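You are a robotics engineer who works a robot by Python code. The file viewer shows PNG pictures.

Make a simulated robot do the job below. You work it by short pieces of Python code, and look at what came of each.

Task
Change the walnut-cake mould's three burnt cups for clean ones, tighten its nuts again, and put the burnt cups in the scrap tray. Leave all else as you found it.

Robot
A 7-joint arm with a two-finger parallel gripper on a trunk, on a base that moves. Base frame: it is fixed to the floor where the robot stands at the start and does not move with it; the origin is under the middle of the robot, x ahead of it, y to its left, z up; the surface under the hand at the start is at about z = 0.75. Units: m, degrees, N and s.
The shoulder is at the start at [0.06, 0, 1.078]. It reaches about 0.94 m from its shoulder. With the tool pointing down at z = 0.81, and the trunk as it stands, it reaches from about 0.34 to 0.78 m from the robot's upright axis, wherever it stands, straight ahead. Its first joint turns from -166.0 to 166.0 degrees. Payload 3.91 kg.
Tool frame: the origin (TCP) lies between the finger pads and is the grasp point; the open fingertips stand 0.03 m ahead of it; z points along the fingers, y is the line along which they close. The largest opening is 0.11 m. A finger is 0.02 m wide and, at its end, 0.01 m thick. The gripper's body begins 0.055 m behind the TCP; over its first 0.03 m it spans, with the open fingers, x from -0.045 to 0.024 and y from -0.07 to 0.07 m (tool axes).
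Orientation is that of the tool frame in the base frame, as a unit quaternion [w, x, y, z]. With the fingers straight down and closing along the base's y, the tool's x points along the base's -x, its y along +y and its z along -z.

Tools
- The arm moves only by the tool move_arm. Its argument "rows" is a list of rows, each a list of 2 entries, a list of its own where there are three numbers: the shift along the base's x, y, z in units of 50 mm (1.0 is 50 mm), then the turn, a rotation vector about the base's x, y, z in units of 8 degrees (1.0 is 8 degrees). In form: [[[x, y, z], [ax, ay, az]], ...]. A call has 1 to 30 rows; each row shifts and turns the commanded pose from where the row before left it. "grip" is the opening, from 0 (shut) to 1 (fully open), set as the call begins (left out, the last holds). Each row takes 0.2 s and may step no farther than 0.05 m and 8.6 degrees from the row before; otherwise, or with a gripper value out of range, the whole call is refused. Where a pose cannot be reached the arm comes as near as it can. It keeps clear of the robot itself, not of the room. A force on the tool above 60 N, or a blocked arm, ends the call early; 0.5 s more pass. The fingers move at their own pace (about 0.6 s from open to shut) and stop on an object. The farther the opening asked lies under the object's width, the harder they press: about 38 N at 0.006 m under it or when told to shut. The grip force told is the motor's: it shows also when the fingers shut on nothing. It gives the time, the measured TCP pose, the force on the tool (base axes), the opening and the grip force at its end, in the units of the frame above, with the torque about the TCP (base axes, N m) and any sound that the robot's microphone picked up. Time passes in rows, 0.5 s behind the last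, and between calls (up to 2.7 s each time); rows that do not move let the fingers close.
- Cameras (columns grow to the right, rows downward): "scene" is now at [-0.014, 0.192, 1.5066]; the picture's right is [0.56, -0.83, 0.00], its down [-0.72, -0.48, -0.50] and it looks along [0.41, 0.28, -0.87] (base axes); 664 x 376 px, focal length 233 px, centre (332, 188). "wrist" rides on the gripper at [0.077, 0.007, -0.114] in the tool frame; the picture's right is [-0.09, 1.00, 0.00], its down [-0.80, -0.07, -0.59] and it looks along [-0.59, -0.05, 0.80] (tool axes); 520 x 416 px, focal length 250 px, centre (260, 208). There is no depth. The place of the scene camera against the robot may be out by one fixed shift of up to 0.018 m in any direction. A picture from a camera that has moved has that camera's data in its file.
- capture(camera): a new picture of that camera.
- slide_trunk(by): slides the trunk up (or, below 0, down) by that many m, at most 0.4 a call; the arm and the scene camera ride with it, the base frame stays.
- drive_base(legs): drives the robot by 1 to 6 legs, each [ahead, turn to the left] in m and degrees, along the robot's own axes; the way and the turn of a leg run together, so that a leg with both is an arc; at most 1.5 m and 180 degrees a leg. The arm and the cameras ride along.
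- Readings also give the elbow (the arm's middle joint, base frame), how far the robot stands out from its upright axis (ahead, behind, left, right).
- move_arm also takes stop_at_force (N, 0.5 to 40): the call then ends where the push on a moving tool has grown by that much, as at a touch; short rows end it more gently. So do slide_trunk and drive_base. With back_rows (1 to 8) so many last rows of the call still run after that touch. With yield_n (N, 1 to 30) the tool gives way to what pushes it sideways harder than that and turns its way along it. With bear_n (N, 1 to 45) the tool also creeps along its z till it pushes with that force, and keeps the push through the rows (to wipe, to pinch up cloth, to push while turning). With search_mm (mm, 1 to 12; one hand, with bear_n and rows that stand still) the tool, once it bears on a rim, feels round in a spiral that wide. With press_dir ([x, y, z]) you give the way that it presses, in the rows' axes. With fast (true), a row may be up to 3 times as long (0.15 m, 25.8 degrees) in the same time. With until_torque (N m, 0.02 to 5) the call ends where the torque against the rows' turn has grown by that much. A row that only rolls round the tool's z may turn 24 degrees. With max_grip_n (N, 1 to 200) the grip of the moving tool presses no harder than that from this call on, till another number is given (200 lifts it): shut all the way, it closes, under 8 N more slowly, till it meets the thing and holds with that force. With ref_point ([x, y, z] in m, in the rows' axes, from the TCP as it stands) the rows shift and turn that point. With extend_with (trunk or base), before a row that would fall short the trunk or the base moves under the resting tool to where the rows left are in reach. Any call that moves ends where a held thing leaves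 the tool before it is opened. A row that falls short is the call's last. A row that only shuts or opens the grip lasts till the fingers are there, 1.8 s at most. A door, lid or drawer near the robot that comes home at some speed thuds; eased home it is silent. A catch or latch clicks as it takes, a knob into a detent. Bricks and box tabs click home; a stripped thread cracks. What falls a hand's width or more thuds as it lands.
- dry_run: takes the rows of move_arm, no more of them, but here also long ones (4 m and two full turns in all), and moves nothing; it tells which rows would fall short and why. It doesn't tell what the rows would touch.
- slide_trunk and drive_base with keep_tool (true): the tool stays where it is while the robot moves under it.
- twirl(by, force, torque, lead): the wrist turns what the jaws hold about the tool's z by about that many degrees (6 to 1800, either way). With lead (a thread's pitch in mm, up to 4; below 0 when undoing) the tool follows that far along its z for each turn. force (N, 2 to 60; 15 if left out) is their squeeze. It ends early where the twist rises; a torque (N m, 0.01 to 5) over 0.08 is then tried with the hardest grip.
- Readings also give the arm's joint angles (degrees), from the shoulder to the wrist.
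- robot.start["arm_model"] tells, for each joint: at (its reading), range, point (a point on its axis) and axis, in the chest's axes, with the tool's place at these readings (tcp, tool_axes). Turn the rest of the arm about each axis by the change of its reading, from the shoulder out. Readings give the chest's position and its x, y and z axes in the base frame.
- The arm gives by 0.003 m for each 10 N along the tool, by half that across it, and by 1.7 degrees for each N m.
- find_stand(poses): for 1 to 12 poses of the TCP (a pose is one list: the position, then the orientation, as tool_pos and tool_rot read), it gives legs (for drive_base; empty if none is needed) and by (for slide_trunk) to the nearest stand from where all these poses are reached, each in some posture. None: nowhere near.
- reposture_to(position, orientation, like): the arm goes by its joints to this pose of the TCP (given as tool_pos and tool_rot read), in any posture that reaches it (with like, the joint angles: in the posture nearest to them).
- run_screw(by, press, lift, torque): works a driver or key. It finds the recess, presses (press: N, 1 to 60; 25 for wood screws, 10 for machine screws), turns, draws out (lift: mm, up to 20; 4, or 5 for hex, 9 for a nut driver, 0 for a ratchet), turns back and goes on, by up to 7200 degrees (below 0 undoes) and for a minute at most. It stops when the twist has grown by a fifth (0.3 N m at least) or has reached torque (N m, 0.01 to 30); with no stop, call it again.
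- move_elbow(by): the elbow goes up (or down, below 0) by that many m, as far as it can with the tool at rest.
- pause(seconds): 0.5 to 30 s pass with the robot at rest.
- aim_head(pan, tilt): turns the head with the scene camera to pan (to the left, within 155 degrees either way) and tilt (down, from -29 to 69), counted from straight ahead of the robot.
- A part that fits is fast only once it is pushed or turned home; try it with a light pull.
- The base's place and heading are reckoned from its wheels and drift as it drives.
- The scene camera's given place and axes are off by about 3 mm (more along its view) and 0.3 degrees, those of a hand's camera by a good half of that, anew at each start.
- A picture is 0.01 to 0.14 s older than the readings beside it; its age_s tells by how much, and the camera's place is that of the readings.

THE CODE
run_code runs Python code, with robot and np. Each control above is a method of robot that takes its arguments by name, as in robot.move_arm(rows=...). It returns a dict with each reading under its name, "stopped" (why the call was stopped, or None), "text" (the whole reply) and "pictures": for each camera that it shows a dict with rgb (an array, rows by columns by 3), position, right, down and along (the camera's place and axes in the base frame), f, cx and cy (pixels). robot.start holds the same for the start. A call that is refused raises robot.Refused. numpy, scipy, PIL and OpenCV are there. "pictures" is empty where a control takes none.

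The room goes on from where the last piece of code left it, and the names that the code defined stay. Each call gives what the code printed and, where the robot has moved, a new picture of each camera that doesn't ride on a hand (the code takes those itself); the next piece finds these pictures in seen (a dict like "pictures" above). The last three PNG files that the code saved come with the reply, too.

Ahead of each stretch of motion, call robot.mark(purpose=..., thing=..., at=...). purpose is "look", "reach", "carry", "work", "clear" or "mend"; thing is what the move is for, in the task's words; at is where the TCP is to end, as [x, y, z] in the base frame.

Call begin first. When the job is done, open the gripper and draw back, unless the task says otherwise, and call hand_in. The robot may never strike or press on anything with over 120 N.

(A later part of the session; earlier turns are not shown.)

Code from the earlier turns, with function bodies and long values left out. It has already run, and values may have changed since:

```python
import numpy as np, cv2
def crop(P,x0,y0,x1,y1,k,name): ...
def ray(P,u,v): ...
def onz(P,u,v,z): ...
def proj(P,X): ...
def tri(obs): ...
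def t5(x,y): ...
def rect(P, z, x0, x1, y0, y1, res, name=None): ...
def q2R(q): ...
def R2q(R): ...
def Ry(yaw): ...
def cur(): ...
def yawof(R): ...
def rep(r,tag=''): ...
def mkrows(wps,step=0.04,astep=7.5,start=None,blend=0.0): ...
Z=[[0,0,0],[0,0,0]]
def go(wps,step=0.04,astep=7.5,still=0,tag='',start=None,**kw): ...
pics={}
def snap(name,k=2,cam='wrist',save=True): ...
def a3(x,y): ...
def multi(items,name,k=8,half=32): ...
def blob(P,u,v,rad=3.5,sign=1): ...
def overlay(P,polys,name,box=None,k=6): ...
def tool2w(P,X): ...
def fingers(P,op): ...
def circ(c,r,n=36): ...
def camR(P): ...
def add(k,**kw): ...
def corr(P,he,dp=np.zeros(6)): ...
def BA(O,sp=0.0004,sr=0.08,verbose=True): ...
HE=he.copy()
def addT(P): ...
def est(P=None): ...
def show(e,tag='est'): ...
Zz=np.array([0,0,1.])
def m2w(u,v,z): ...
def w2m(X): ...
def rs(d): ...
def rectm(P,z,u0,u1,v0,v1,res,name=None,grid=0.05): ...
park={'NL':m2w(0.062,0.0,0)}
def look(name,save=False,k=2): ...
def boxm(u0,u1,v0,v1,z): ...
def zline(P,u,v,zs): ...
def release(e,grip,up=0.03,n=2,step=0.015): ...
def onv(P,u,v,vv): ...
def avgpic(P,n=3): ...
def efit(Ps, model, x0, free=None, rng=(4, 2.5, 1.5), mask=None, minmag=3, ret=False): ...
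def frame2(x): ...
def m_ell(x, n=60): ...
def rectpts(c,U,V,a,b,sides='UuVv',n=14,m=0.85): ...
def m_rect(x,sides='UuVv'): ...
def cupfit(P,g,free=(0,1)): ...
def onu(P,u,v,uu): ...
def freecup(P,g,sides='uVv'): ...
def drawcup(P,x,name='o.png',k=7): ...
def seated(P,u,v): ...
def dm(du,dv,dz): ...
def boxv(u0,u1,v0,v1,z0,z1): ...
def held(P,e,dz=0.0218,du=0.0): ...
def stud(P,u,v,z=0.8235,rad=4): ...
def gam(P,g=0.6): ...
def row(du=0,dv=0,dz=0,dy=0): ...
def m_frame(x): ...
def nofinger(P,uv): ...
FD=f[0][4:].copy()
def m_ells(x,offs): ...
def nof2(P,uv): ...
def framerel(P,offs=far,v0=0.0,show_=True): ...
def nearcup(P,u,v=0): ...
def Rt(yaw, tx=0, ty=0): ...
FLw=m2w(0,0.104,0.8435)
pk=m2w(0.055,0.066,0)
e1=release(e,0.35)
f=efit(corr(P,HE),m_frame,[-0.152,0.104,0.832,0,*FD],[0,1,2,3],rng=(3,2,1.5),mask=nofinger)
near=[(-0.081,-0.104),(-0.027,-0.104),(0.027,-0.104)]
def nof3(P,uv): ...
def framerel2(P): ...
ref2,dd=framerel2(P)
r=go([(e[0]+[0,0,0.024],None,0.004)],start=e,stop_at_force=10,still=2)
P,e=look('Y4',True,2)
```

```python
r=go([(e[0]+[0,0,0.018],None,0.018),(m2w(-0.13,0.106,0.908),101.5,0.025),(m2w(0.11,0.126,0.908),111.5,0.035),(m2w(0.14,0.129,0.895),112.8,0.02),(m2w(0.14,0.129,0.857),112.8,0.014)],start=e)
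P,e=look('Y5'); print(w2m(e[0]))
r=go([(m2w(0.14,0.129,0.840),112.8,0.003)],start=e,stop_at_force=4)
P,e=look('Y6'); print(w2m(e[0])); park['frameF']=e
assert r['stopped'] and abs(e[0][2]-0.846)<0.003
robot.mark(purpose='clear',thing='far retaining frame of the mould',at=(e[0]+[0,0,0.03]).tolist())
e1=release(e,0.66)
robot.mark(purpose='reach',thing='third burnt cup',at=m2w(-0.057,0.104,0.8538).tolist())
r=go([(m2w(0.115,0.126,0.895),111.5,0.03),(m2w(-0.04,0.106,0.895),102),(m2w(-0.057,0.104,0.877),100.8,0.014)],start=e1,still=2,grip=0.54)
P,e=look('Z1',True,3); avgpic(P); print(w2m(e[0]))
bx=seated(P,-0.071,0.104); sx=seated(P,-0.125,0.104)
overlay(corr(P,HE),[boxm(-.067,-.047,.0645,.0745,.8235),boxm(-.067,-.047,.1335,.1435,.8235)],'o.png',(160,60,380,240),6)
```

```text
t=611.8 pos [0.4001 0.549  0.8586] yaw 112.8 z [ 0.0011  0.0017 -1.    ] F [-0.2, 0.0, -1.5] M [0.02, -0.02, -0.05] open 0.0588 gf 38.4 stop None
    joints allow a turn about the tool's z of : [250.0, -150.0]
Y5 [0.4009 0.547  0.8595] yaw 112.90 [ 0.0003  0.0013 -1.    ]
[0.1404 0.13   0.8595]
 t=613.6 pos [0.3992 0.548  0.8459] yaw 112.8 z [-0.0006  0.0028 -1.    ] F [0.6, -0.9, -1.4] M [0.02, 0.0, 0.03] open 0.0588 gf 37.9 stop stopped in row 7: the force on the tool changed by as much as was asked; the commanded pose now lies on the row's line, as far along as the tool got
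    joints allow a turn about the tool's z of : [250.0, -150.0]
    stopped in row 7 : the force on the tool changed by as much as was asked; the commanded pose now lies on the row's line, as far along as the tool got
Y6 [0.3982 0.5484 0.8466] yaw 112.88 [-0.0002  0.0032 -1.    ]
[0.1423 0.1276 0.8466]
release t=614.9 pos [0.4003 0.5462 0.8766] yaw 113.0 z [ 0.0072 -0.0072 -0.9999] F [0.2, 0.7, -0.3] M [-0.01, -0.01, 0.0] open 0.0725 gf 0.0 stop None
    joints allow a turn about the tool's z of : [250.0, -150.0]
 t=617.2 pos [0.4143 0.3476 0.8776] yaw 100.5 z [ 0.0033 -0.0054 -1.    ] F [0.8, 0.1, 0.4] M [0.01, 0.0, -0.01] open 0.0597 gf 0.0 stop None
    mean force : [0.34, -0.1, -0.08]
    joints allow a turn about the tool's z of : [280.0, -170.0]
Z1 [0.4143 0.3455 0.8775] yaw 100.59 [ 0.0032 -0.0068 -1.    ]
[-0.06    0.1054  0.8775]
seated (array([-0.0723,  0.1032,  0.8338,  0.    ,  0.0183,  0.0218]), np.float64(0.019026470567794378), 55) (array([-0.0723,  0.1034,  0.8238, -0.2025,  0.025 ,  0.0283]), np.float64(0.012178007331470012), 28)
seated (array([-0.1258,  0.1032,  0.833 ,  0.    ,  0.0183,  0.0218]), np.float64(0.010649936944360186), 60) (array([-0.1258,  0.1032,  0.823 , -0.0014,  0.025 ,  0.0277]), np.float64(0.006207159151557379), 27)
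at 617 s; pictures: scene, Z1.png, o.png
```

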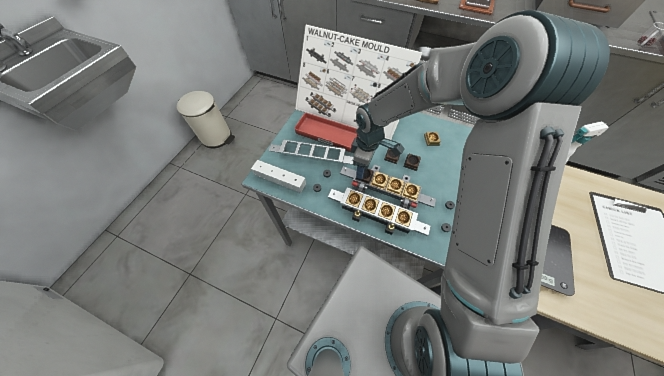

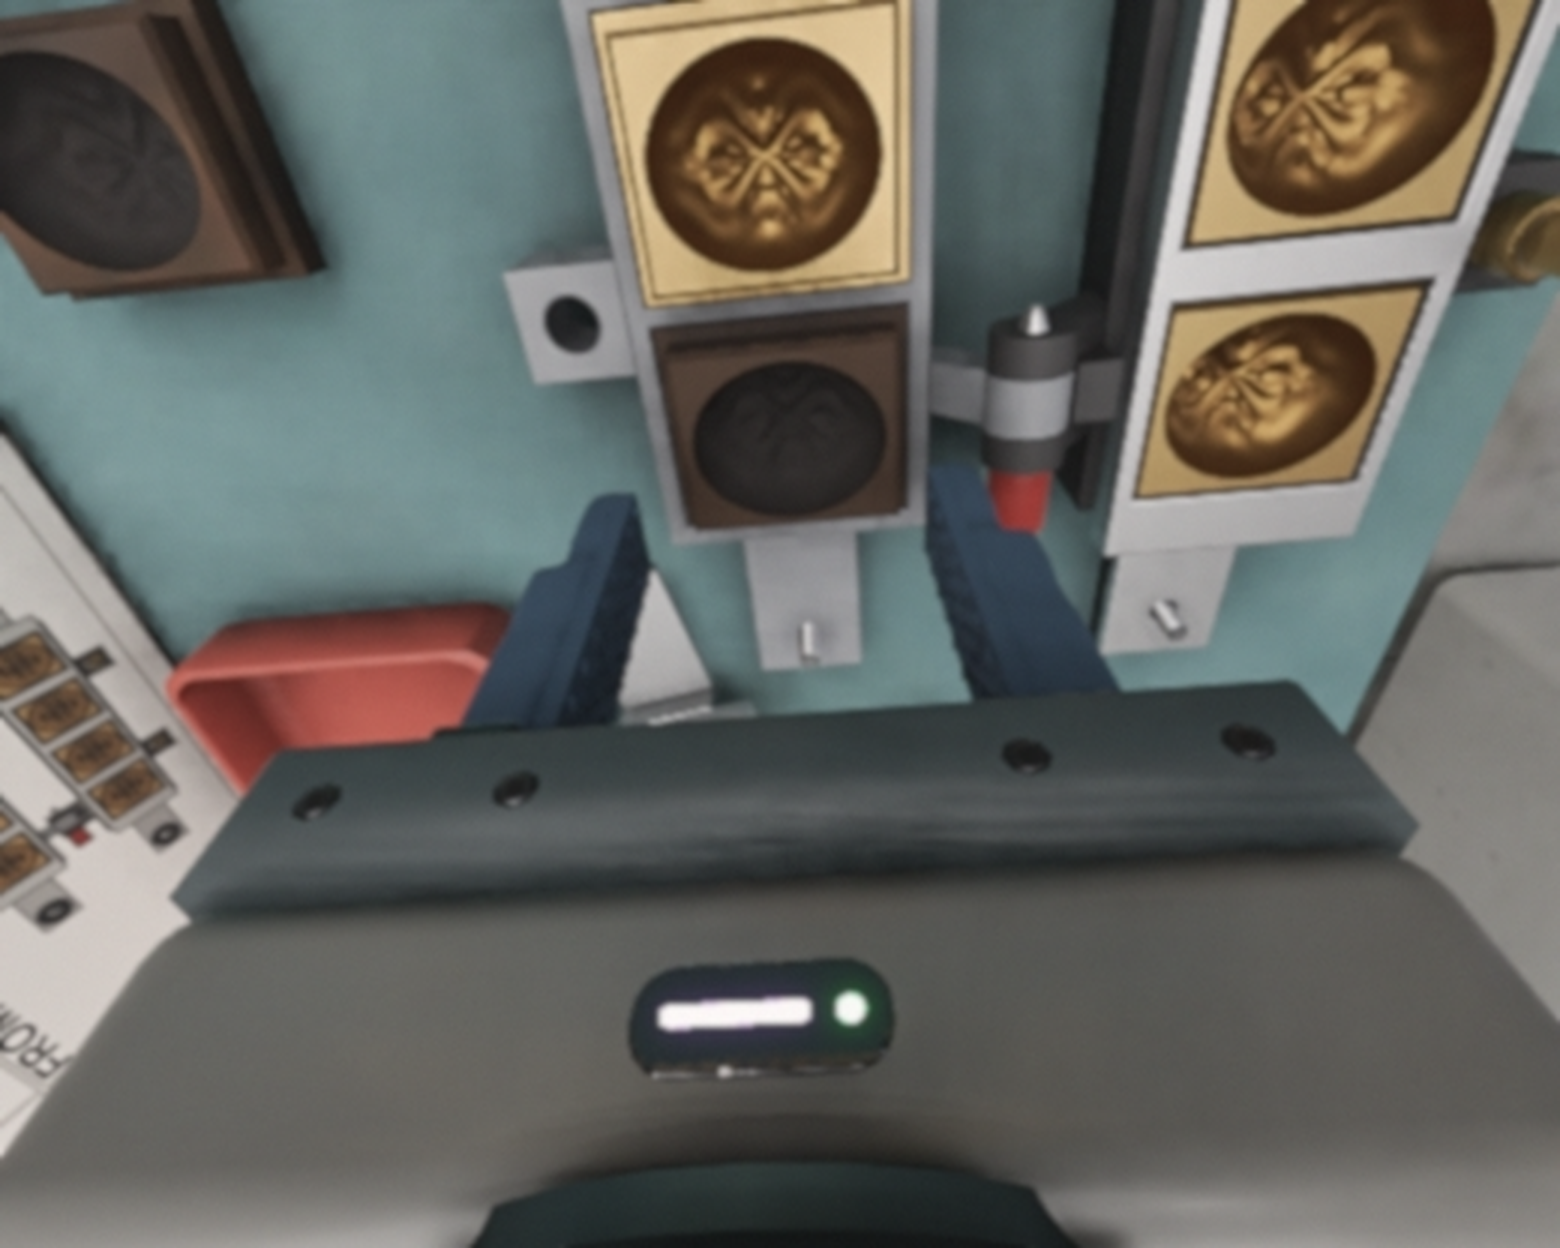

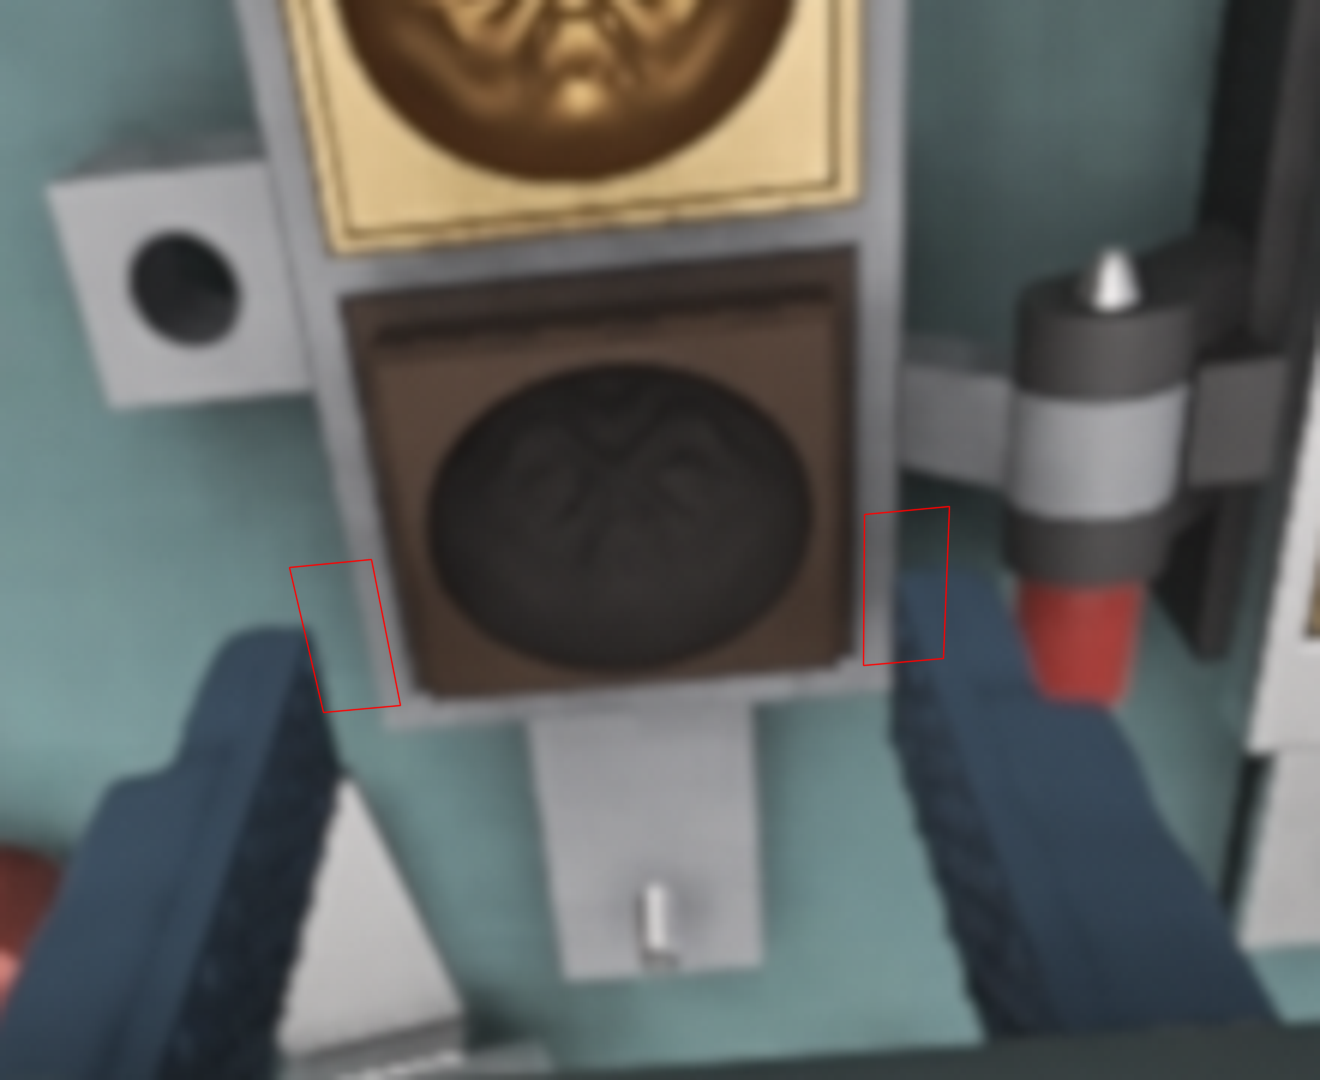

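```python
r=go([(m2w(-0.058,0.1034,0.8548),100.8)],step=0.008,start=e,stop_at_force=6,still=1)
P,e=look('Z2'); avgpic(P); print(w2m(e[0])); bx=seated(P,-0.0715,0.104); dz=bx[2]-e[0][2]
assert not r['stopped']
if not(-0.0235<dz<-0.0192):
    r=go([(e[0]+[0,0,dz+0.0215],None)],start=e,still=1)
r=rep(robot.move_arm(rows=[Z]*3,grip=0.0,max_grip_n=40))
P,e=look('Z3'); avgpic(P); print(w2m(e[0])); seated(P,-0.0715,0.104); seated(P,-0.125,0.104)
assert 0.046<r['opening']<0.051
robot.mark(purpose='carry',thing='third burnt cup',at=m2w(-0.052,0.24,0.845).tolist())
r=go([(e[0]+[0,0,0.022],None,0.0045)],start=e,stop_at_force=8,still=1)
P,e=look('Z4',True,2); print(w2m(e[0]))
assert not r['stopped']
r=go([(m2w(-0.058,0.108,0.895),100.8,0.018),(m2w(-0.057,0.14,0.903),None),(m2w(-0.053,0.21,0.903),None),(m2w(-0.052,0.237,0.885),None,0.02),(m2w(-0.052,0.24,0.856),None,0.016)],start=e)
P,e=look('Z5',True,2); print(w2m(e[0]))
r=go([(m2w(-0.052,0.24,0.838),100.8,0.003)],start=e,stop_at_force=2.5)
P,e=look('Z6'); print(w2m(e[0])); park['b3']=e
```

```text
t=618.6 pos [0.4118 0.3474 0.8522] yaw 100.7 z [-0.0015  0.0013 -1.    ] F [0.3, -0.2, -0.2] M [0.0, -0.02, 0.01] open 0.0597 gf 0.1 stop None
    joints allow a turn about the tool's z of : [280.0, -170.0]
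Z2 [0.412  0.3497 0.8533] yaw 100.58 [-0.0032  0.0016 -1.    ]
[-0.0555  0.1039  0.8533]
seated (array([-0.0694,  0.1041,  0.8338,  0.    ,  0.0183,  0.0218]), np.float64(0.01289445292571665), 54) (array([-0.0694,  0.1042,  0.8238,  0.3421,  0.025 ,  0.0282]), np.float64(0.1713929589139829), 28)
 t=619.6 pos [0.4118 0.3475 0.8526] yaw 100.7 z [-0.0015  0.0013 -1.    ] F [0.4, -0.6, 0.1] M [0.01, -0.02, 0.01] open 0.0494 gf 38.3 stop None
    mean force : [-0.23, -0.12, 0.25]
    joints allow a turn about the tool's z of : [280.0, -170.0]
Z3 [0.412  0.3498 0.8537] yaw 100.57 [-0.0028  0.0011 -1.    ]
[-0.0554  0.104   0.8537]
seated (array([-0.0693,  0.1041,  0.8338,  0.    ,  0.0183,  0.0218]), np.float64(0.02383595988233457), 54) (array([-0.0693,  0.1043,  0.8238, -0.0305,  0.025 ,  0.0283]), np.float64(0.09524510606786318), 21)
seated (array([-0.123 ,  0.1042,  0.8332,  0.    ,  0.0183,  0.0218]), np.float64(0.015435577759200368), 60) (array([-0.123 ,  0.1042,  0.8232, -0.2376,  0.025 ,  0.0277]), np.float64(0.1163066042719146), 26)
 t=621.0 pos [0.4113 0.3478 0.8761] yaw 100.6 z [-0.0031  0.0026 -1.    ] F [0.8, 0.2, -0.4] M [0.01, 0.0, 0.01] open 0.05 gf 0.0 stop None
    joints allow a turn about the tool's z of : [280.0, -170.0]
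Z4 [0.4114 0.3473 0.8749] yaw 100.76 [-0.0022  0.0015 -1.    ]
[-0.0577  0.1029  0.8749]
 t=622.2 pos [0.411  0.35   0.8785] yaw 100.6 z [-0.0044  0.001  -1.    ] F [-0.9, 0.7, -0.1] M [-0.03, 0.04, 0.0] open 0.0001 gf 26.2 stop stopped in row 2: the held thing left the tool; the commanded pose is now the measured one
    joints allow a turn about the tool's z of : [280.0, -170.0]
    stopped in row 2 : the held thing left the tool; the commanded pose is now the measured one
Z5 [0.4126 0.3476 0.8782] yaw 100.58 [-0.0029  0.0001 -1.    ]
[-0.0576  0.1041  0.8782]
Traceback (most recent call last):
  File "code61", line 16, in <module>
    r=go([(m2w(-0.052,0.24,0.838),100.8,0.003)],start=e,stop_at_force=2.5)
  File "code3", line 33, in go
    assert len(rows)<=30,len(rows)
           ^^^^^^^^^^^^^
AssertionError: 48
at 622 s; pictures: scene, Z4.png, Z5.png
```

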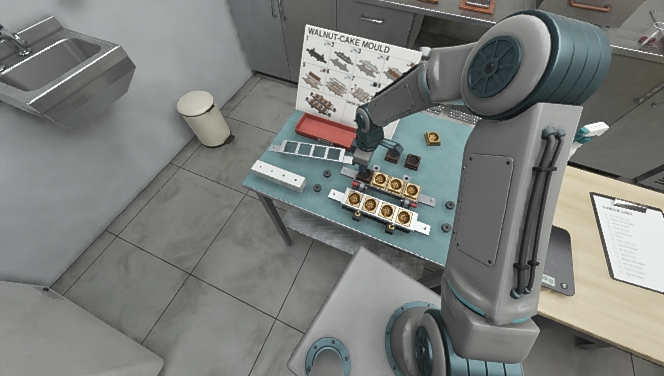

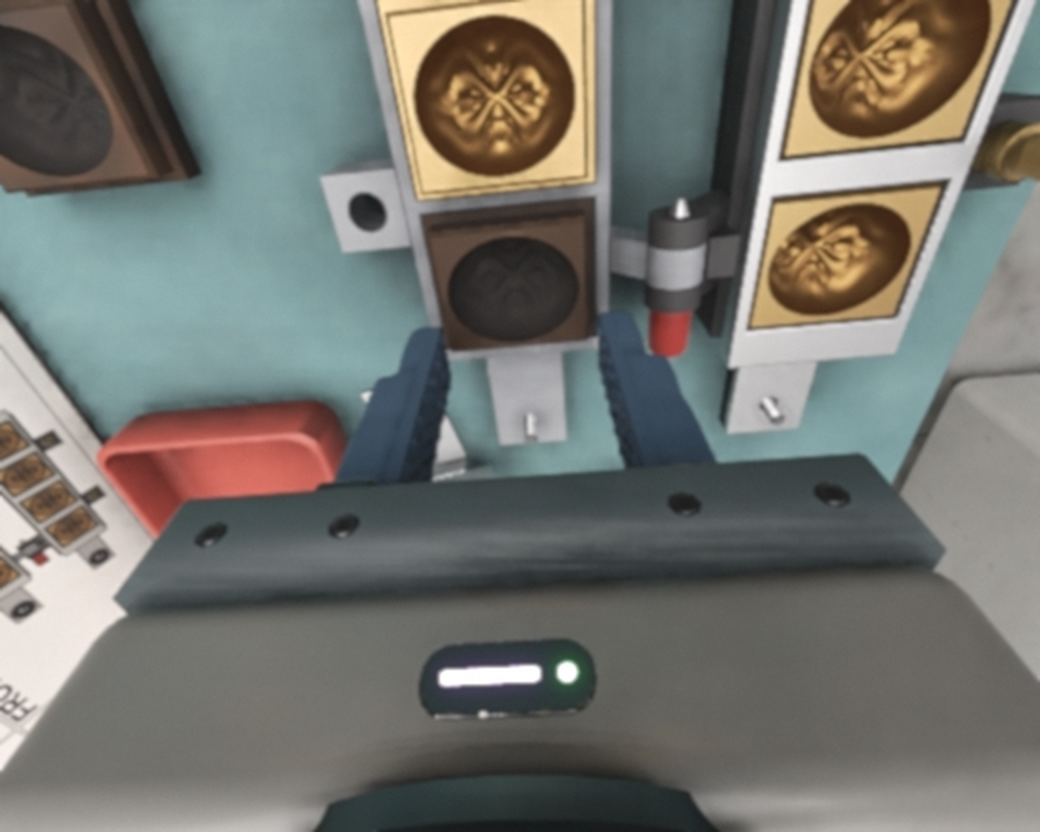

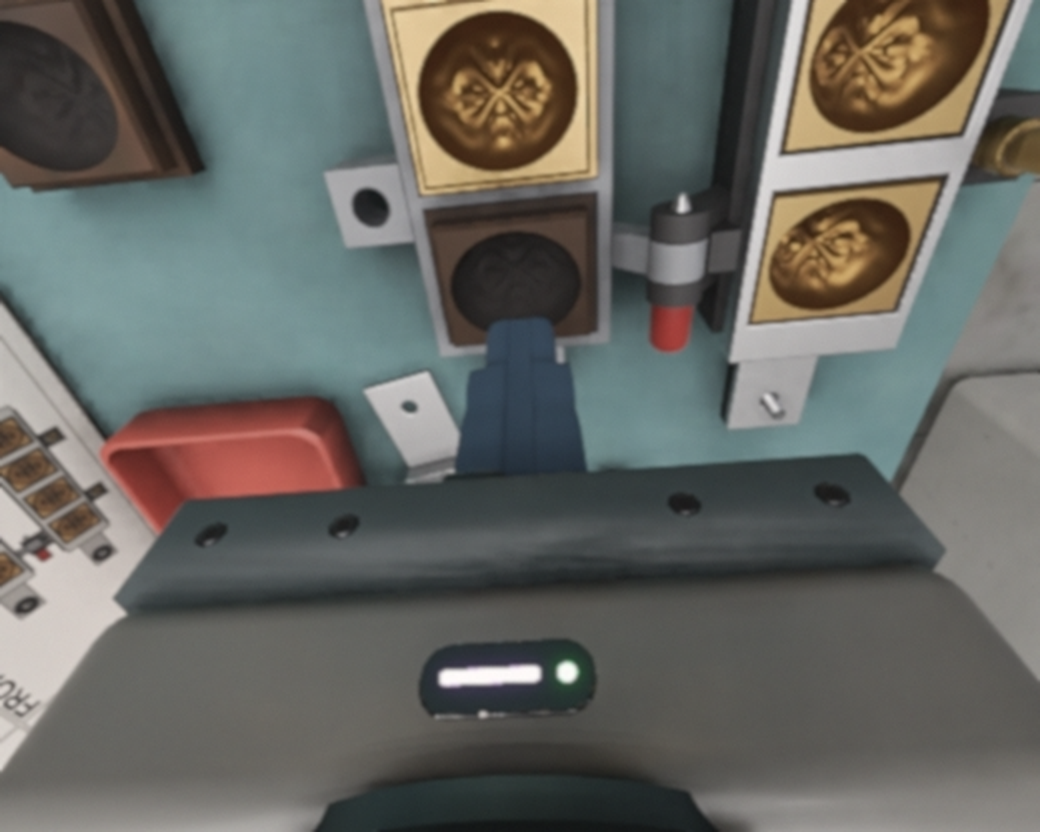

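```python
P=pics['Z5']; e=est(P); sx=seated(P,-0.125,0.104)
robot.mark(purpose='mend',thing='third burnt cup',at=m2w(-0.057,0.104,0.8545).tolist())
rows=[Z]*3+mkrows([(m2w(sx[0]+0.054+0.0135,sx[1],sx[2]+0.0218),100.8)],step=0.008,start=e)+[Z]
r=rep(robot.move_arm(rows=rows,grip=0.54,stop_at_force=6))
P,e=look('Z2b'); avgpic(P); print(w2m(e[0])); bx=seated(P,-0.0715,0.104); dz=bx[2]-e[0][2]
assert not r['stopped'] and -0.0235<dz<-0.0185
r=rep(robot.move_arm(rows=[Z]*3,grip=0.0,max_grip_n=40))
P,e=look('Z3b'); 
assert 0.046<r['opening']<0.051 and r['gripper_force']>25
robot.mark(purpose='carry',thing='third burnt cup',at=m2w(-0.052,0.24,0.845).tolist())
r=go([(e[0]+[0,0,0.022],None,0.004)],start=e,stop_at_force=8,still=2)
P,e=look('Z4b',True,2); print(w2m(e[0])); print(r['text'])
```

```text
seated (array([-0.1261,  0.1044,  0.8332,  0.    ,  0.0183,  0.0218]), np.float64(0.01218457097156313), 60) (array([-0.1261,  0.1044,  0.8232, -0.1545,  0.025 ,  0.0277]), np.float64(0.018394069856420593), 26)
 t=624.5 pos [0.412  0.347  0.8559] yaw 100.6 z [-0.0044  0.001  -1.    ] F [0.4, 0.0, 0.1] M [0.0, 0.01, -0.01] open 0.0594 gf 0.1 stop None
    joints allow a turn about the tool's z of : [280.0, -170.0]
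Z2b [0.412  0.3478 0.8547] yaw 100.64 [-0.0033 -0.0013 -1.    ]
[-0.0573  0.1036  0.8547]
seated (array([-0.0718,  0.1043,  0.8322,  0.    ,  0.0183,  0.0218]), np.float64(0.06257981941701193), 54) (array([-0.0718,  0.1039,  0.8222,  0.0395,  0.025 ,  0.0283]), np.float64(0.1108494422527738), 28)
 t=625.5 pos [0.4121 0.3472 0.8559] yaw 100.7 z [-0.0041 -0.0018 -1.    ] F [-0.2, -0.4, 1.1] M [0.0, 0.04, -0.03] open 0.0492 gf 38.0 stop None
    mean force : [-0.12, 0.02, 0.51]
    joints allow a turn about the tool's z of : [280.0, -170.0]
Z3b [0.4122 0.3479 0.8548] yaw 100.66 [-0.0043 -0.0019 -1.    ]
 t=627.4 pos [0.4112 0.3482 0.8787] yaw 100.6 z [-0.0028 -0.0003 -1.    ] F [-0.3, 0.9, -0.4] M [0.01, 0.03, 0.02] open 0.0492 gf 38.3 stop None
    mean force : [0.34, -0.24, -1.17]
    joints allow a turn about the tool's z of : [280.0, -170.0]
Z4b [0.4109 0.3481 0.8789] yaw 100.64 [-0.0037 -0.0008 -1.    ]
[-0.0569  0.1026  0.8789]
clock: 627.4
tool_pos: [0.4112, 0.3482, 0.8787]
tool_rot: [0.001, 0.77, -0.639, -0.001]
contact_force: [-0.3, 0.9, -0.4]
mean force: [0.34, -0.24, -1.17]
moment: [0.01, 0.03, 0.02]
opening: 0.0492
gripper_force: 38.3
joint angles: [-28.5, 40.5, 21.0, 107.0, -22.7, 36.7, -37.3]
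elbow: [0.292, 0.1428, 1.3429]
joints allow a turn about the tool's z of: [280.0, -170.0]
trunk travel left (down, up): [-0.522, 0.088]
robot x, y, heading: [-0.0024, 0.0, 0.0]
stands out: [0.472, 0.25, 0.407, 0.258]
chest position: [0.0005, -0.0003, 1.0781]
chest axes: [[1.0, 0.0, -0.0001], [0.0, 1.0, -0.0002], [0.0001, 0.0002, 1.0]]
head pan, tilt: [33.8, 60.3]
at 627 s; pictures: scene, Z4b.png
```

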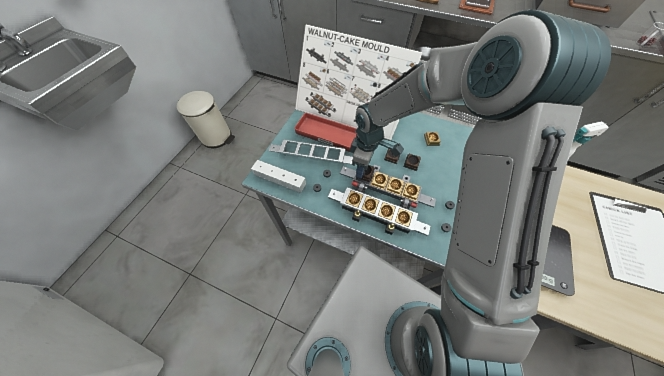

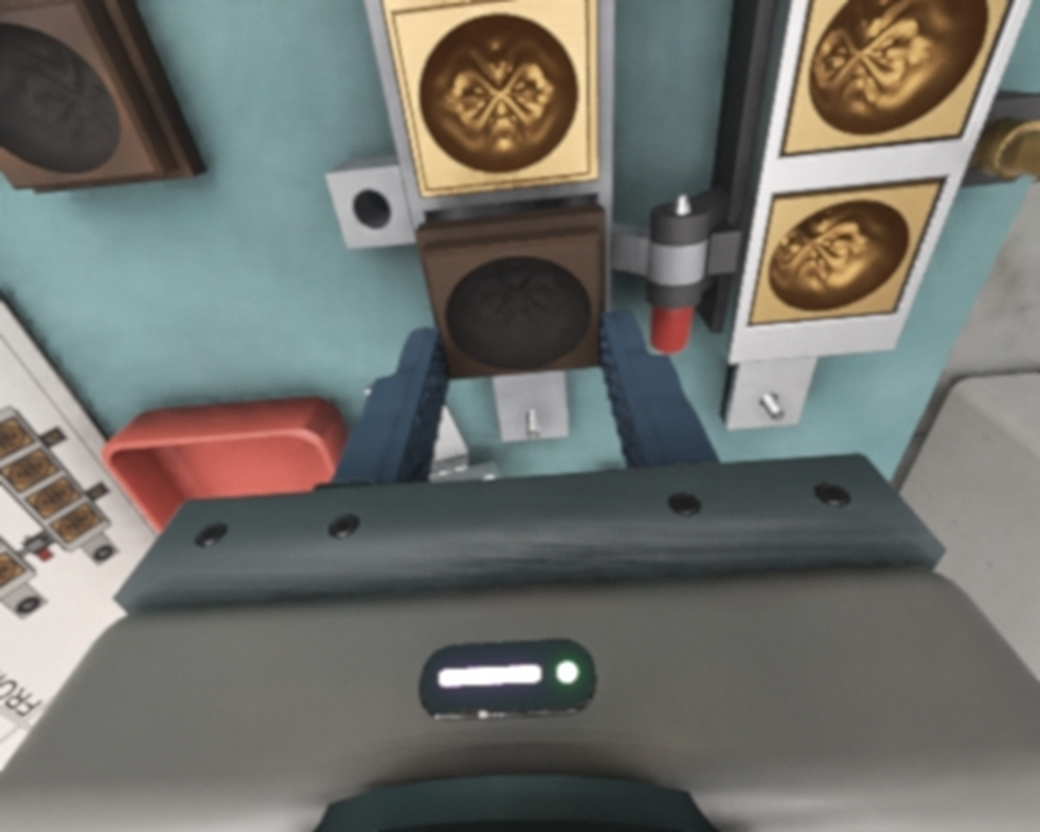

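```python
def holding(r,lo,hi): return lo<r['opening']<hi and r['gripper_force']>10
r=go([(m2w(-0.057,0.108,0.895),100.8,0.018),(m2w(-0.057,0.14,0.903),None),(m2w(-0.053,0.21,0.903),None),(m2w(-0.052,0.237,0.885),None,0.02),(m2w(-0.052,0.24,0.856),None,0.016)],start=e)
P,e=look('Z5b',True,2); print(w2m(e[0]))
assert holding(r,0.046,0.051) and not r['stopped']
r=go([(m2w(-0.052,0.24,0.838),100.8,0.003)],start=e,stop_at_force=2.5)
P,e=look('Z6'); print(w2m(e[0])); park['b3']=e
assert abs(e[0][2]-0.845)<0.003
robot.mark(purpose='clear',thing='third burnt cup',at=(e[0]+[0,0,0.03]).tolist())
e1=release(e,0.62,0.028)
c,U,V=frame2([-0.255,0.372,0.875,22]); g=c+0.0135*U; gm=w2m(g)
robot.mark(purpose='reach',thing='third clean cup',at=[g[0],g[1],0.845])
r=go([(m2w(-0.08,0.245,0.892),103,0.03),(m2w(-0.19,0.29,0.895),114),(m2w(gm[0]+0.008,gm[1]-0.012,0.888),121),(g,122.8)],start=e1,still=2)
P,e=look('a1',True,2); avgpic(P); print(w2m(e[0]),r['joint angles'])
x,h=freecup(P,[-0.255,0.372,0.823,22]); drawcup(P,x)
```

```text
t=629.4 pos [0.5448 0.3774 0.8539] yaw 101.2 z [ 0.0069  0.0021 -1.    ] F [0.3, -0.6, -0.7] M [0.04, -0.02, 0.01] open 0.0492 gf 38.3 stop None
    joints allow a turn about the tool's z of : [270.0, -140.0]
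Z5b [0.5456 0.3767 0.8531] yaw 101.23 [ 0.0043  0.0044 -1.    ]
[-0.054   0.2402  0.8531]
 t=631.0 pos [0.546  0.3792 0.846 ] yaw 100.6 z [-0.0041 -0.0018 -1.    ] F [0.2, -0.1, 1.5] M [0.0, 0.06, 0.06] open 0.0492 gf 37.9 stop stopped in row 5: the force on the tool changed by as much as was asked; the commanded pose now lies on the row's line, as far along as the tool got
    joints allow a turn about the tool's z of : [270.0, -140.0]
    stopped in row 5 : the force on the tool changed by as much as was asked; the commanded pose now lies on the row's line, as far along as the tool got
Z6 [0.5464 0.3785 0.845 ] yaw 100.58 [-0.0049  0.0003 -1.    ]
[-0.0523  0.2414  0.845 ]
release t=632.4 pos [0.5466 0.3766 0.8745] yaw 100.6 z [-0.0044  0.001  -1.    ] F [-0.5, -0.3, 0.5] M [0.02, -0.01, 0.0] open 0.0683 gf 0.1 stop None
    joints allow a turn about the tool's z of : [270.0, -140.0]
 t=634.6 pos [0.7037 0.2165 0.8734] yaw 123.0 z [ 0.0062 -0.0011 -1.    ] F [-0.2, -1.4, 0.4] M [-0.01, 0.01, 0.0] open 0.0683 gf 0.0 stop None
    mean force : [1.0, -0.12, -0.02]
    joints allow a turn about the tool's z of : [300.0, -90.0]
a1 [0.704  0.2165 0.8724] yaw 123.00 [ 0.0076 -0.0008 -1.    ]
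[-0.241   0.3658  0.8724] [-6.8, 65.1, 26.3, 57.0, -27.1, 62.8, -91.4]
ell (array([-0.2543,  0.3744,  0.823 , 23.3999,  0.0183,  0.0218]), np.float64(0.15181510490795236), 60)
ell z (array([-0.2539,  0.3744,  0.822 , 24.1247,  0.0183,  0.0218]), np.float64(0.015688634558999496), 60)
flange (array([-0.2543,  0.3745,  0.813 , 24.3142,  0.025 ,  0.0278]), np.float64(0.11398497260327067), 28)
at 635 s; pictures: scene, Z5b.png, a1.png, o.png
```

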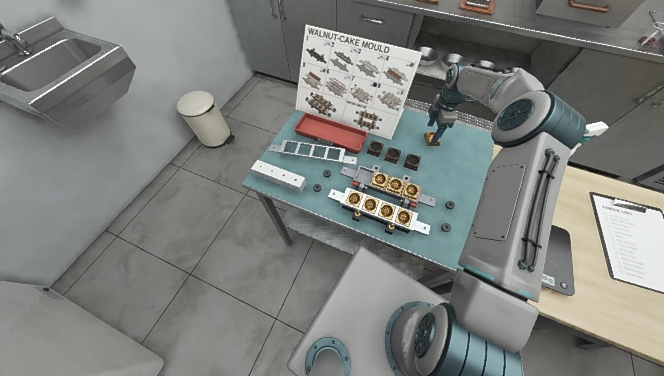

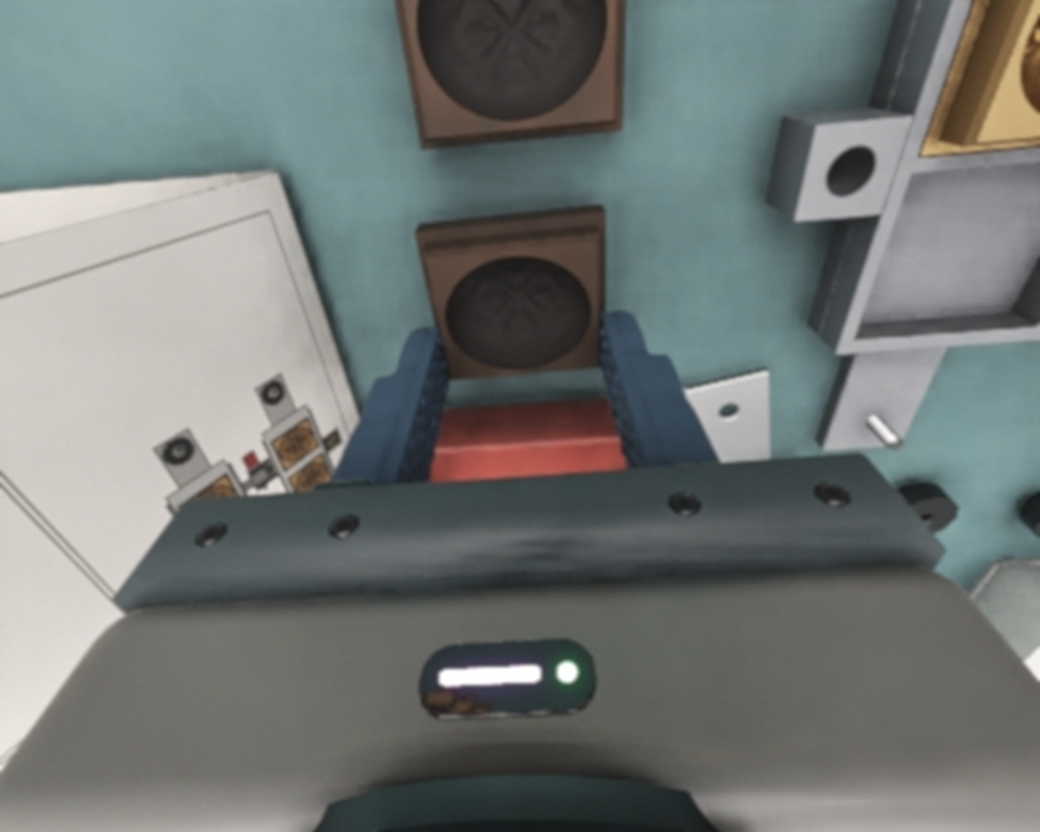

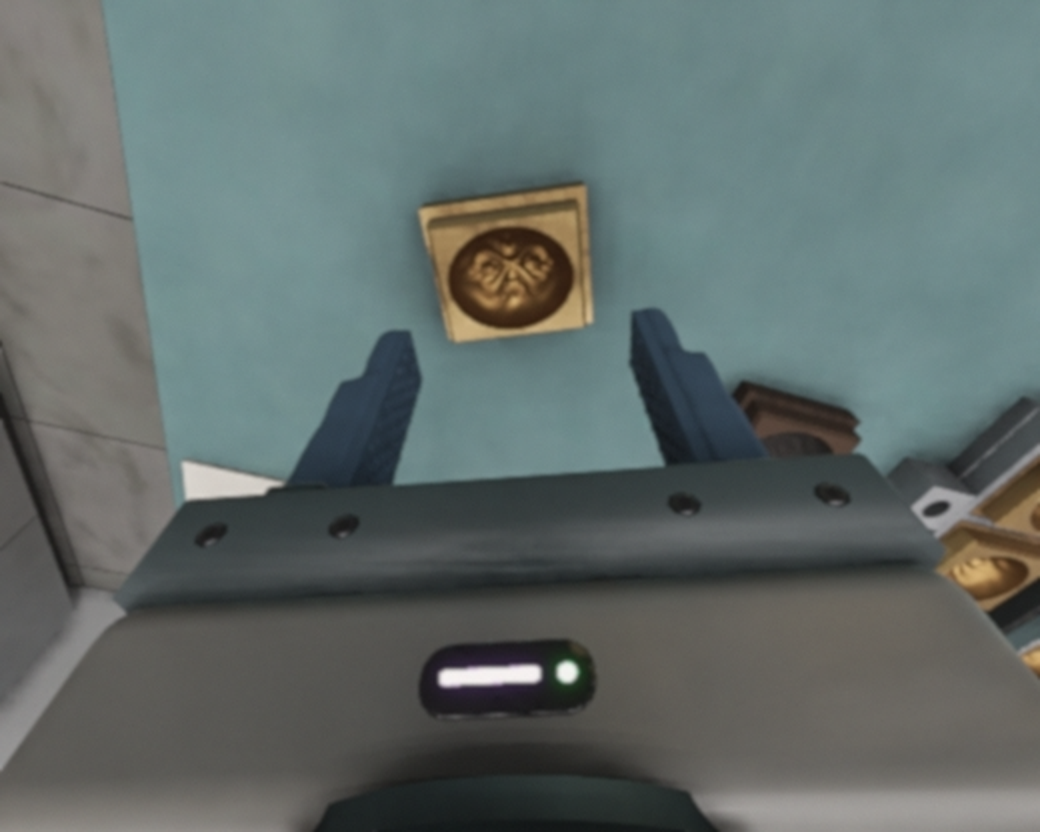

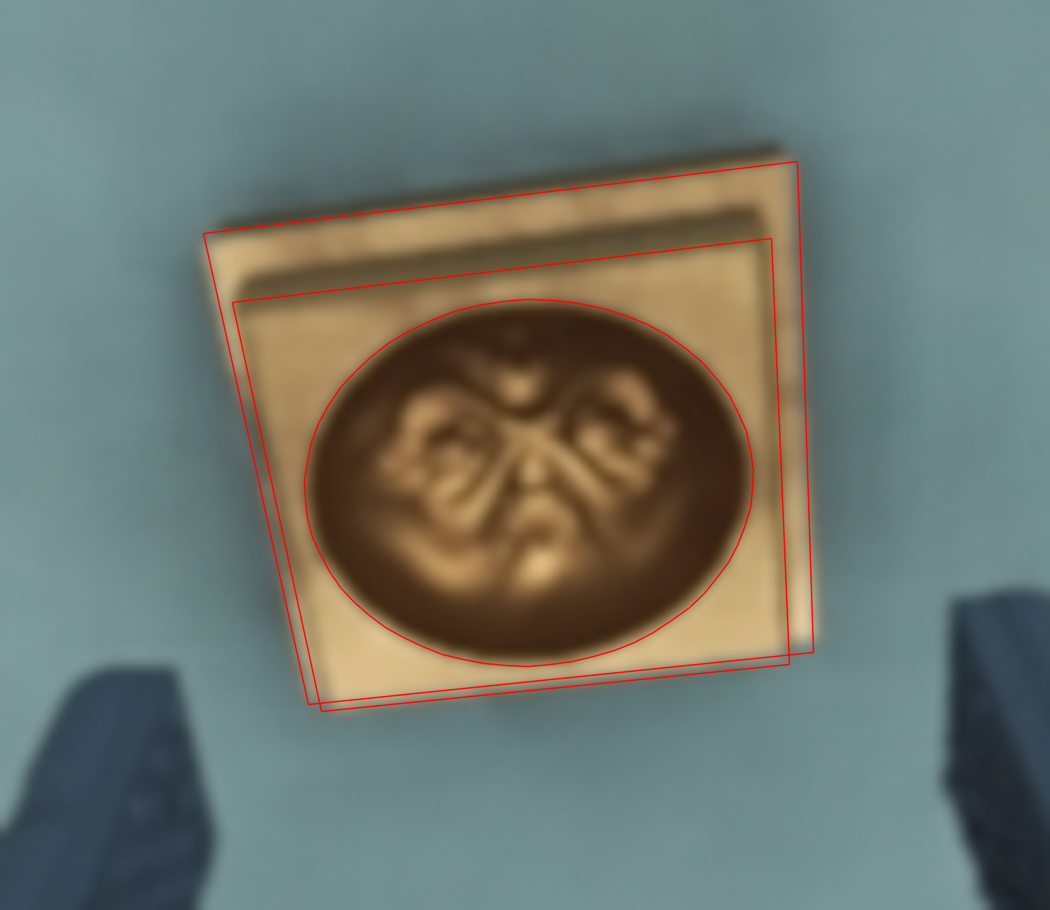

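```python
c,U,V=frame2([-0.2539,0.3744,0.8445,24.2]); g=c+0.0135*U
r=go([(g,125.0)],step=0.011,start=e,stop_at_force=8,still=1)
r=rep(robot.move_arm(rows=[Z]*3,grip=0.0,max_grip_n=40))
P,e=look('a2'); print(w2m(e[0]))
assert holding(r,0.046,0.051)
robot.mark(purpose='carry',thing='third clean cup',at=m2w(-0.0575,0.104,0.854).tolist())
r=go([(e[0]+[0,0,0.03],None,0.015),(m2w(-0.225,0.345,0.90),123),(m2w(-0.20,0.31,0.905),119),(m2w(-0.075,0.13,0.905),103),(m2w(-0.058,0.106,0.895),100.8,0.02),(m2w(-0.0575,0.104,0.874),100.8,0.011)],start=e,still=2)
P,e=look('a3',True,3); avgpic(P); print(w2m(e[0]))
assert holding(r,0.046,0.051)
hx=held(P,e,0.0215,-0.0135); sx=seated(P,-0.125,0.104); d=sx[:2]+[0.054,0]-hx[:2]; print('off',d)
```

```text
t=636.2 pos [0.7045 0.2154 0.848 ] yaw 125.0 z [-0.0035  0.0018 -1.    ] F [-0.6, -0.8, 0.6] M [0.01, -0.02, 0.01] open 0.0683 gf 0.1 stop None
    joints allow a turn about the tool's z of : [300.0, -90.0]
 t=637.2 pos [0.7048 0.2157 0.8482] yaw 125.0 z [-0.0062  0.001  -1.    ] F [0.3, -0.1, -0.2] M [0.01, 0.05, 0.0] open 0.0494 gf 37.7 stop None
    mean force : [0.09, -0.22, 0.72]
    joints allow a turn about the tool's z of : [300.0, -90.0]
a2 [0.7065 0.2146 0.8465] yaw 125.04 [-0.0043  0.0002 -1.    ]
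[-0.2434  0.3679  0.8465]
 t=640.7 pos [0.4128 0.3482 0.8751] yaw 100.6 z [ 0.0031 -0.0026 -1.    ] F [1.0, 1.2, -1.5] M [0.02, 0.0, 0.01] open 0.0494 gf 38.3 stop None
    mean force : [0.68, -0.33, -1.2]
    joints allow a turn about the tool's z of : [280.0, -170.0]
a3 [0.4118 0.3484 0.8745] yaw 100.54 [ 0.0029 -0.0007 -1.    ]
[-0.0567  0.1035  0.8745]
held (array([-0.0718,  0.1038,  0.8501, -0.2581,  0.0183,  0.0218]), np.float64(0.228269152770701), 60) in hand [-0.0151  0.0003 -0.0244]
seated (array([-0.1251,  0.1031,  0.8323,  0.    ,  0.0183,  0.0218]), np.float64(0.015676702903559176), 60) (array([-0.1251,  0.1031,  0.8223,  0.0524,  0.025 ,  0.0277]), np.float64(0.10744590342639909), 26)
off [ 0.0007 -0.0007]
at 641 s; pictures: scene, a3.png
```

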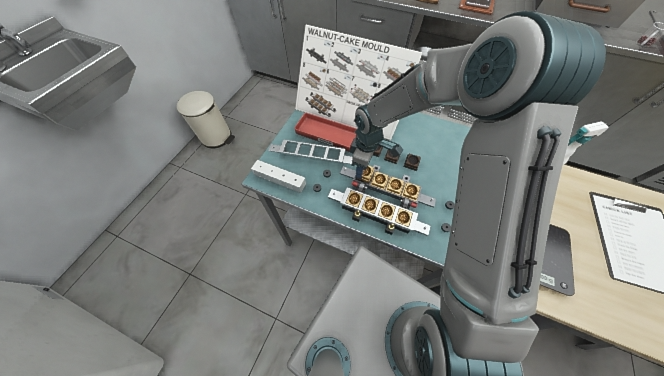

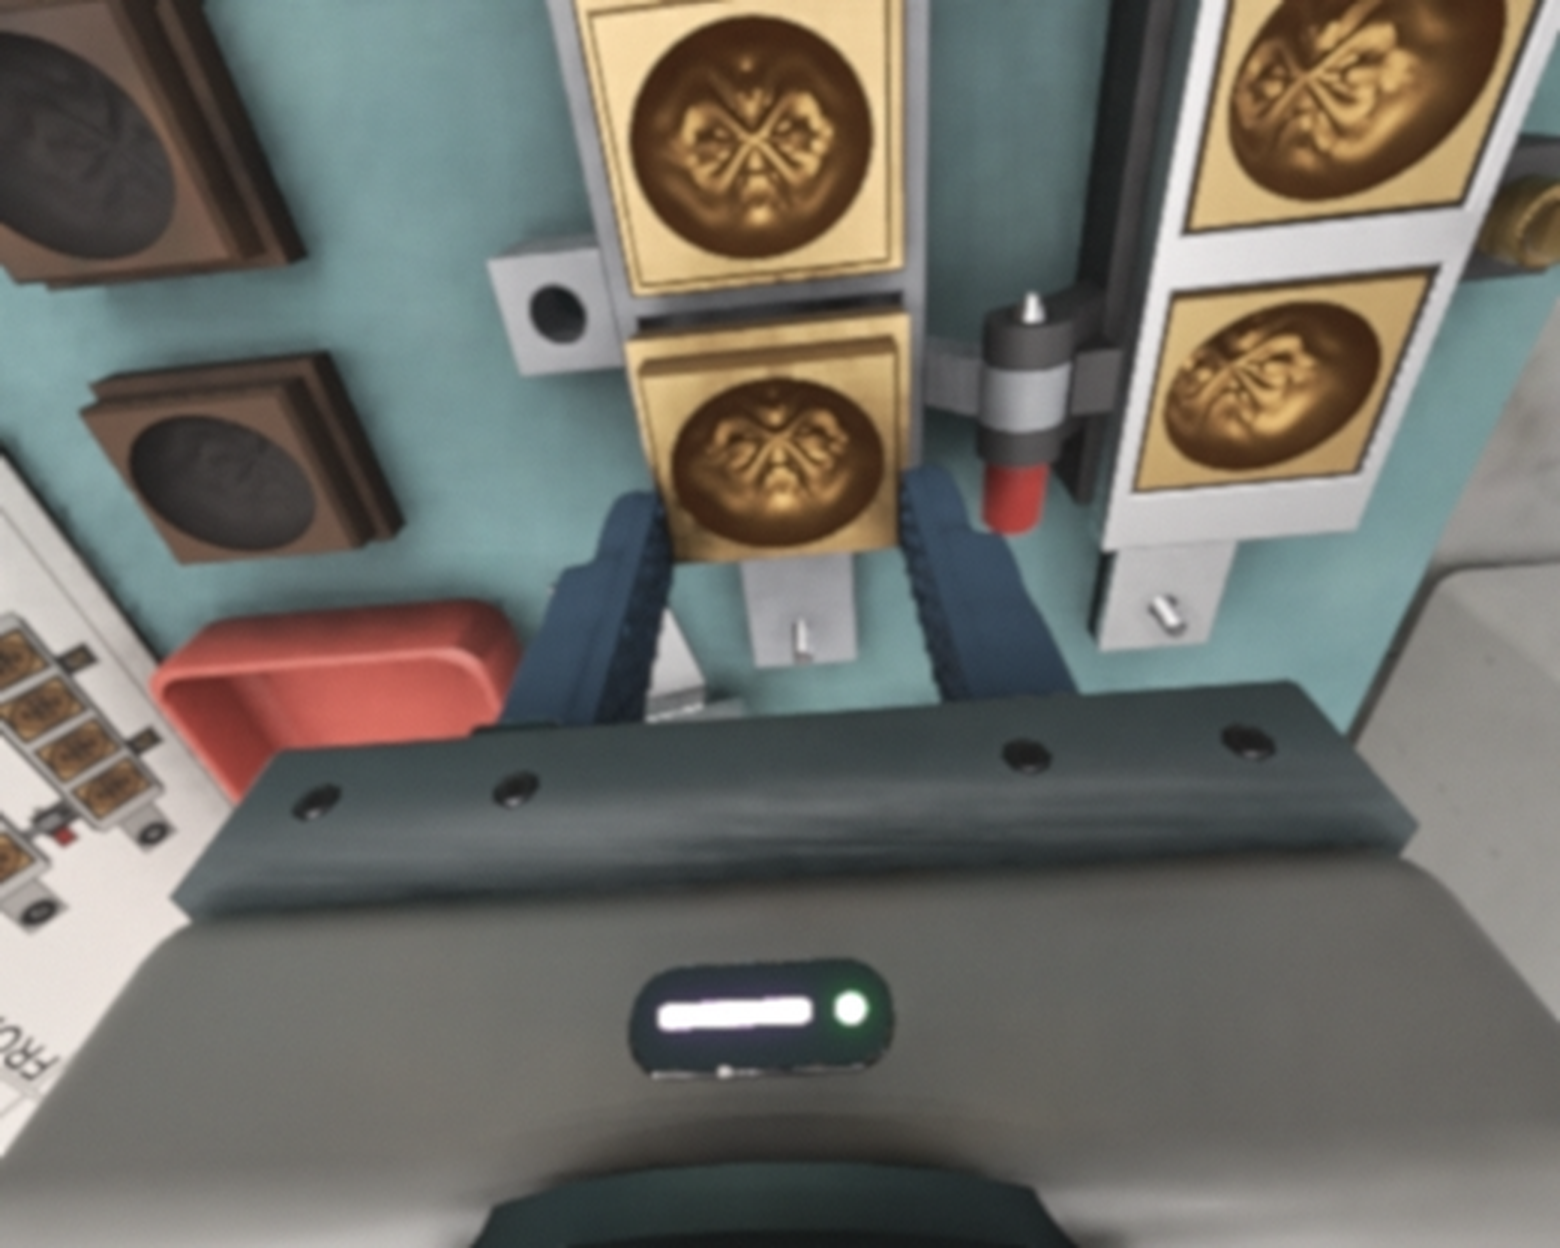

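```python
def frame3(x):
    c,U,V=frame2(x); a=np.radians(x[4]); U2=U*np.cos(a)+Zz*np.sin(a); Z2=Zz*np.cos(a)-U*np.sin(a); return c,U2,V,Z2
def m_cup3(x):
    c,U,V,Zc=frame3(x); t=np.linspace(0,2*np.pi,60,endpoint=False)[:,None]
    return c+0.0183*np.cos(t)*U+0.0218*np.sin(t)*V,-0.0183*np.sin(t)*U+0.0218*np.cos(t)*V
def held3(P,g):
    f=efit(corr(P,HE),m_cup3,[*g,0],[0,1,2,3,4],rng=(2,1.5,1.5)); c,U,V,Zc=frame3(f[0]); print('held3',f,'bottom',w2m(c-0.023*Zc)); return f[0],w2m(c-0.023*Zc)
x3,bot=held3(P,hx[:4])
held3(pics['R3'],[-0.128,0.0004,0.8576,0]); held3(pics['U4'],[-0.2322,0.0014,0.8508,0]); held3(pics['a3'],[-0.1251,0.1031,0.8323,0]); held3(pics['Z4b'],[-0.0712,0.1028,0.8565,0])
c,U,V,Zc=frame3(x3); bxx=lambda a,b,dz:[c+dz*Zc+i*a*U+j*b*V for i,j in((1,1),(1,-1),(-1,-1),(-1,1))]
overlay(corr(P,HE),[m_cup3(x3)[0],bxx(.025,.028,-.011)],'o.png',(190,80,330,200),8)
```

```text
held3 (array([-0.0713,  0.1038,  0.8489,  0.127 ,  2.6133]), np.float64(0.01632863977673803), 60) bottom [-0.0703  0.1038  0.8259]
held3 (array([-0.128 ,  0.0004,  0.8575, -1.1009,  0.1154]), np.float64(0.03881926392006088), 60) bottom [-0.1279  0.0004  0.8345]
held3 (array([-0.232 ,  0.0014,  0.8506, -0.5799,  0.2201]), np.float64(0.013707558372585048), 60) bottom [-0.2319  0.0014  0.8276]
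held3 (array([-0.1253,  0.1031,  0.8322, -0.3134,  3.6024]), np.float64(0.012328905726159578), 60) bottom [-0.1238  0.1031  0.8092]
held3 (array([-0.0714,  0.1028,  0.8565, -0.4419,  0.1552]), np.float64(0.019115227807917093), 53) bottom [-0.0713  0.1028  0.8335]
at 641 s; pictures: o.png
```

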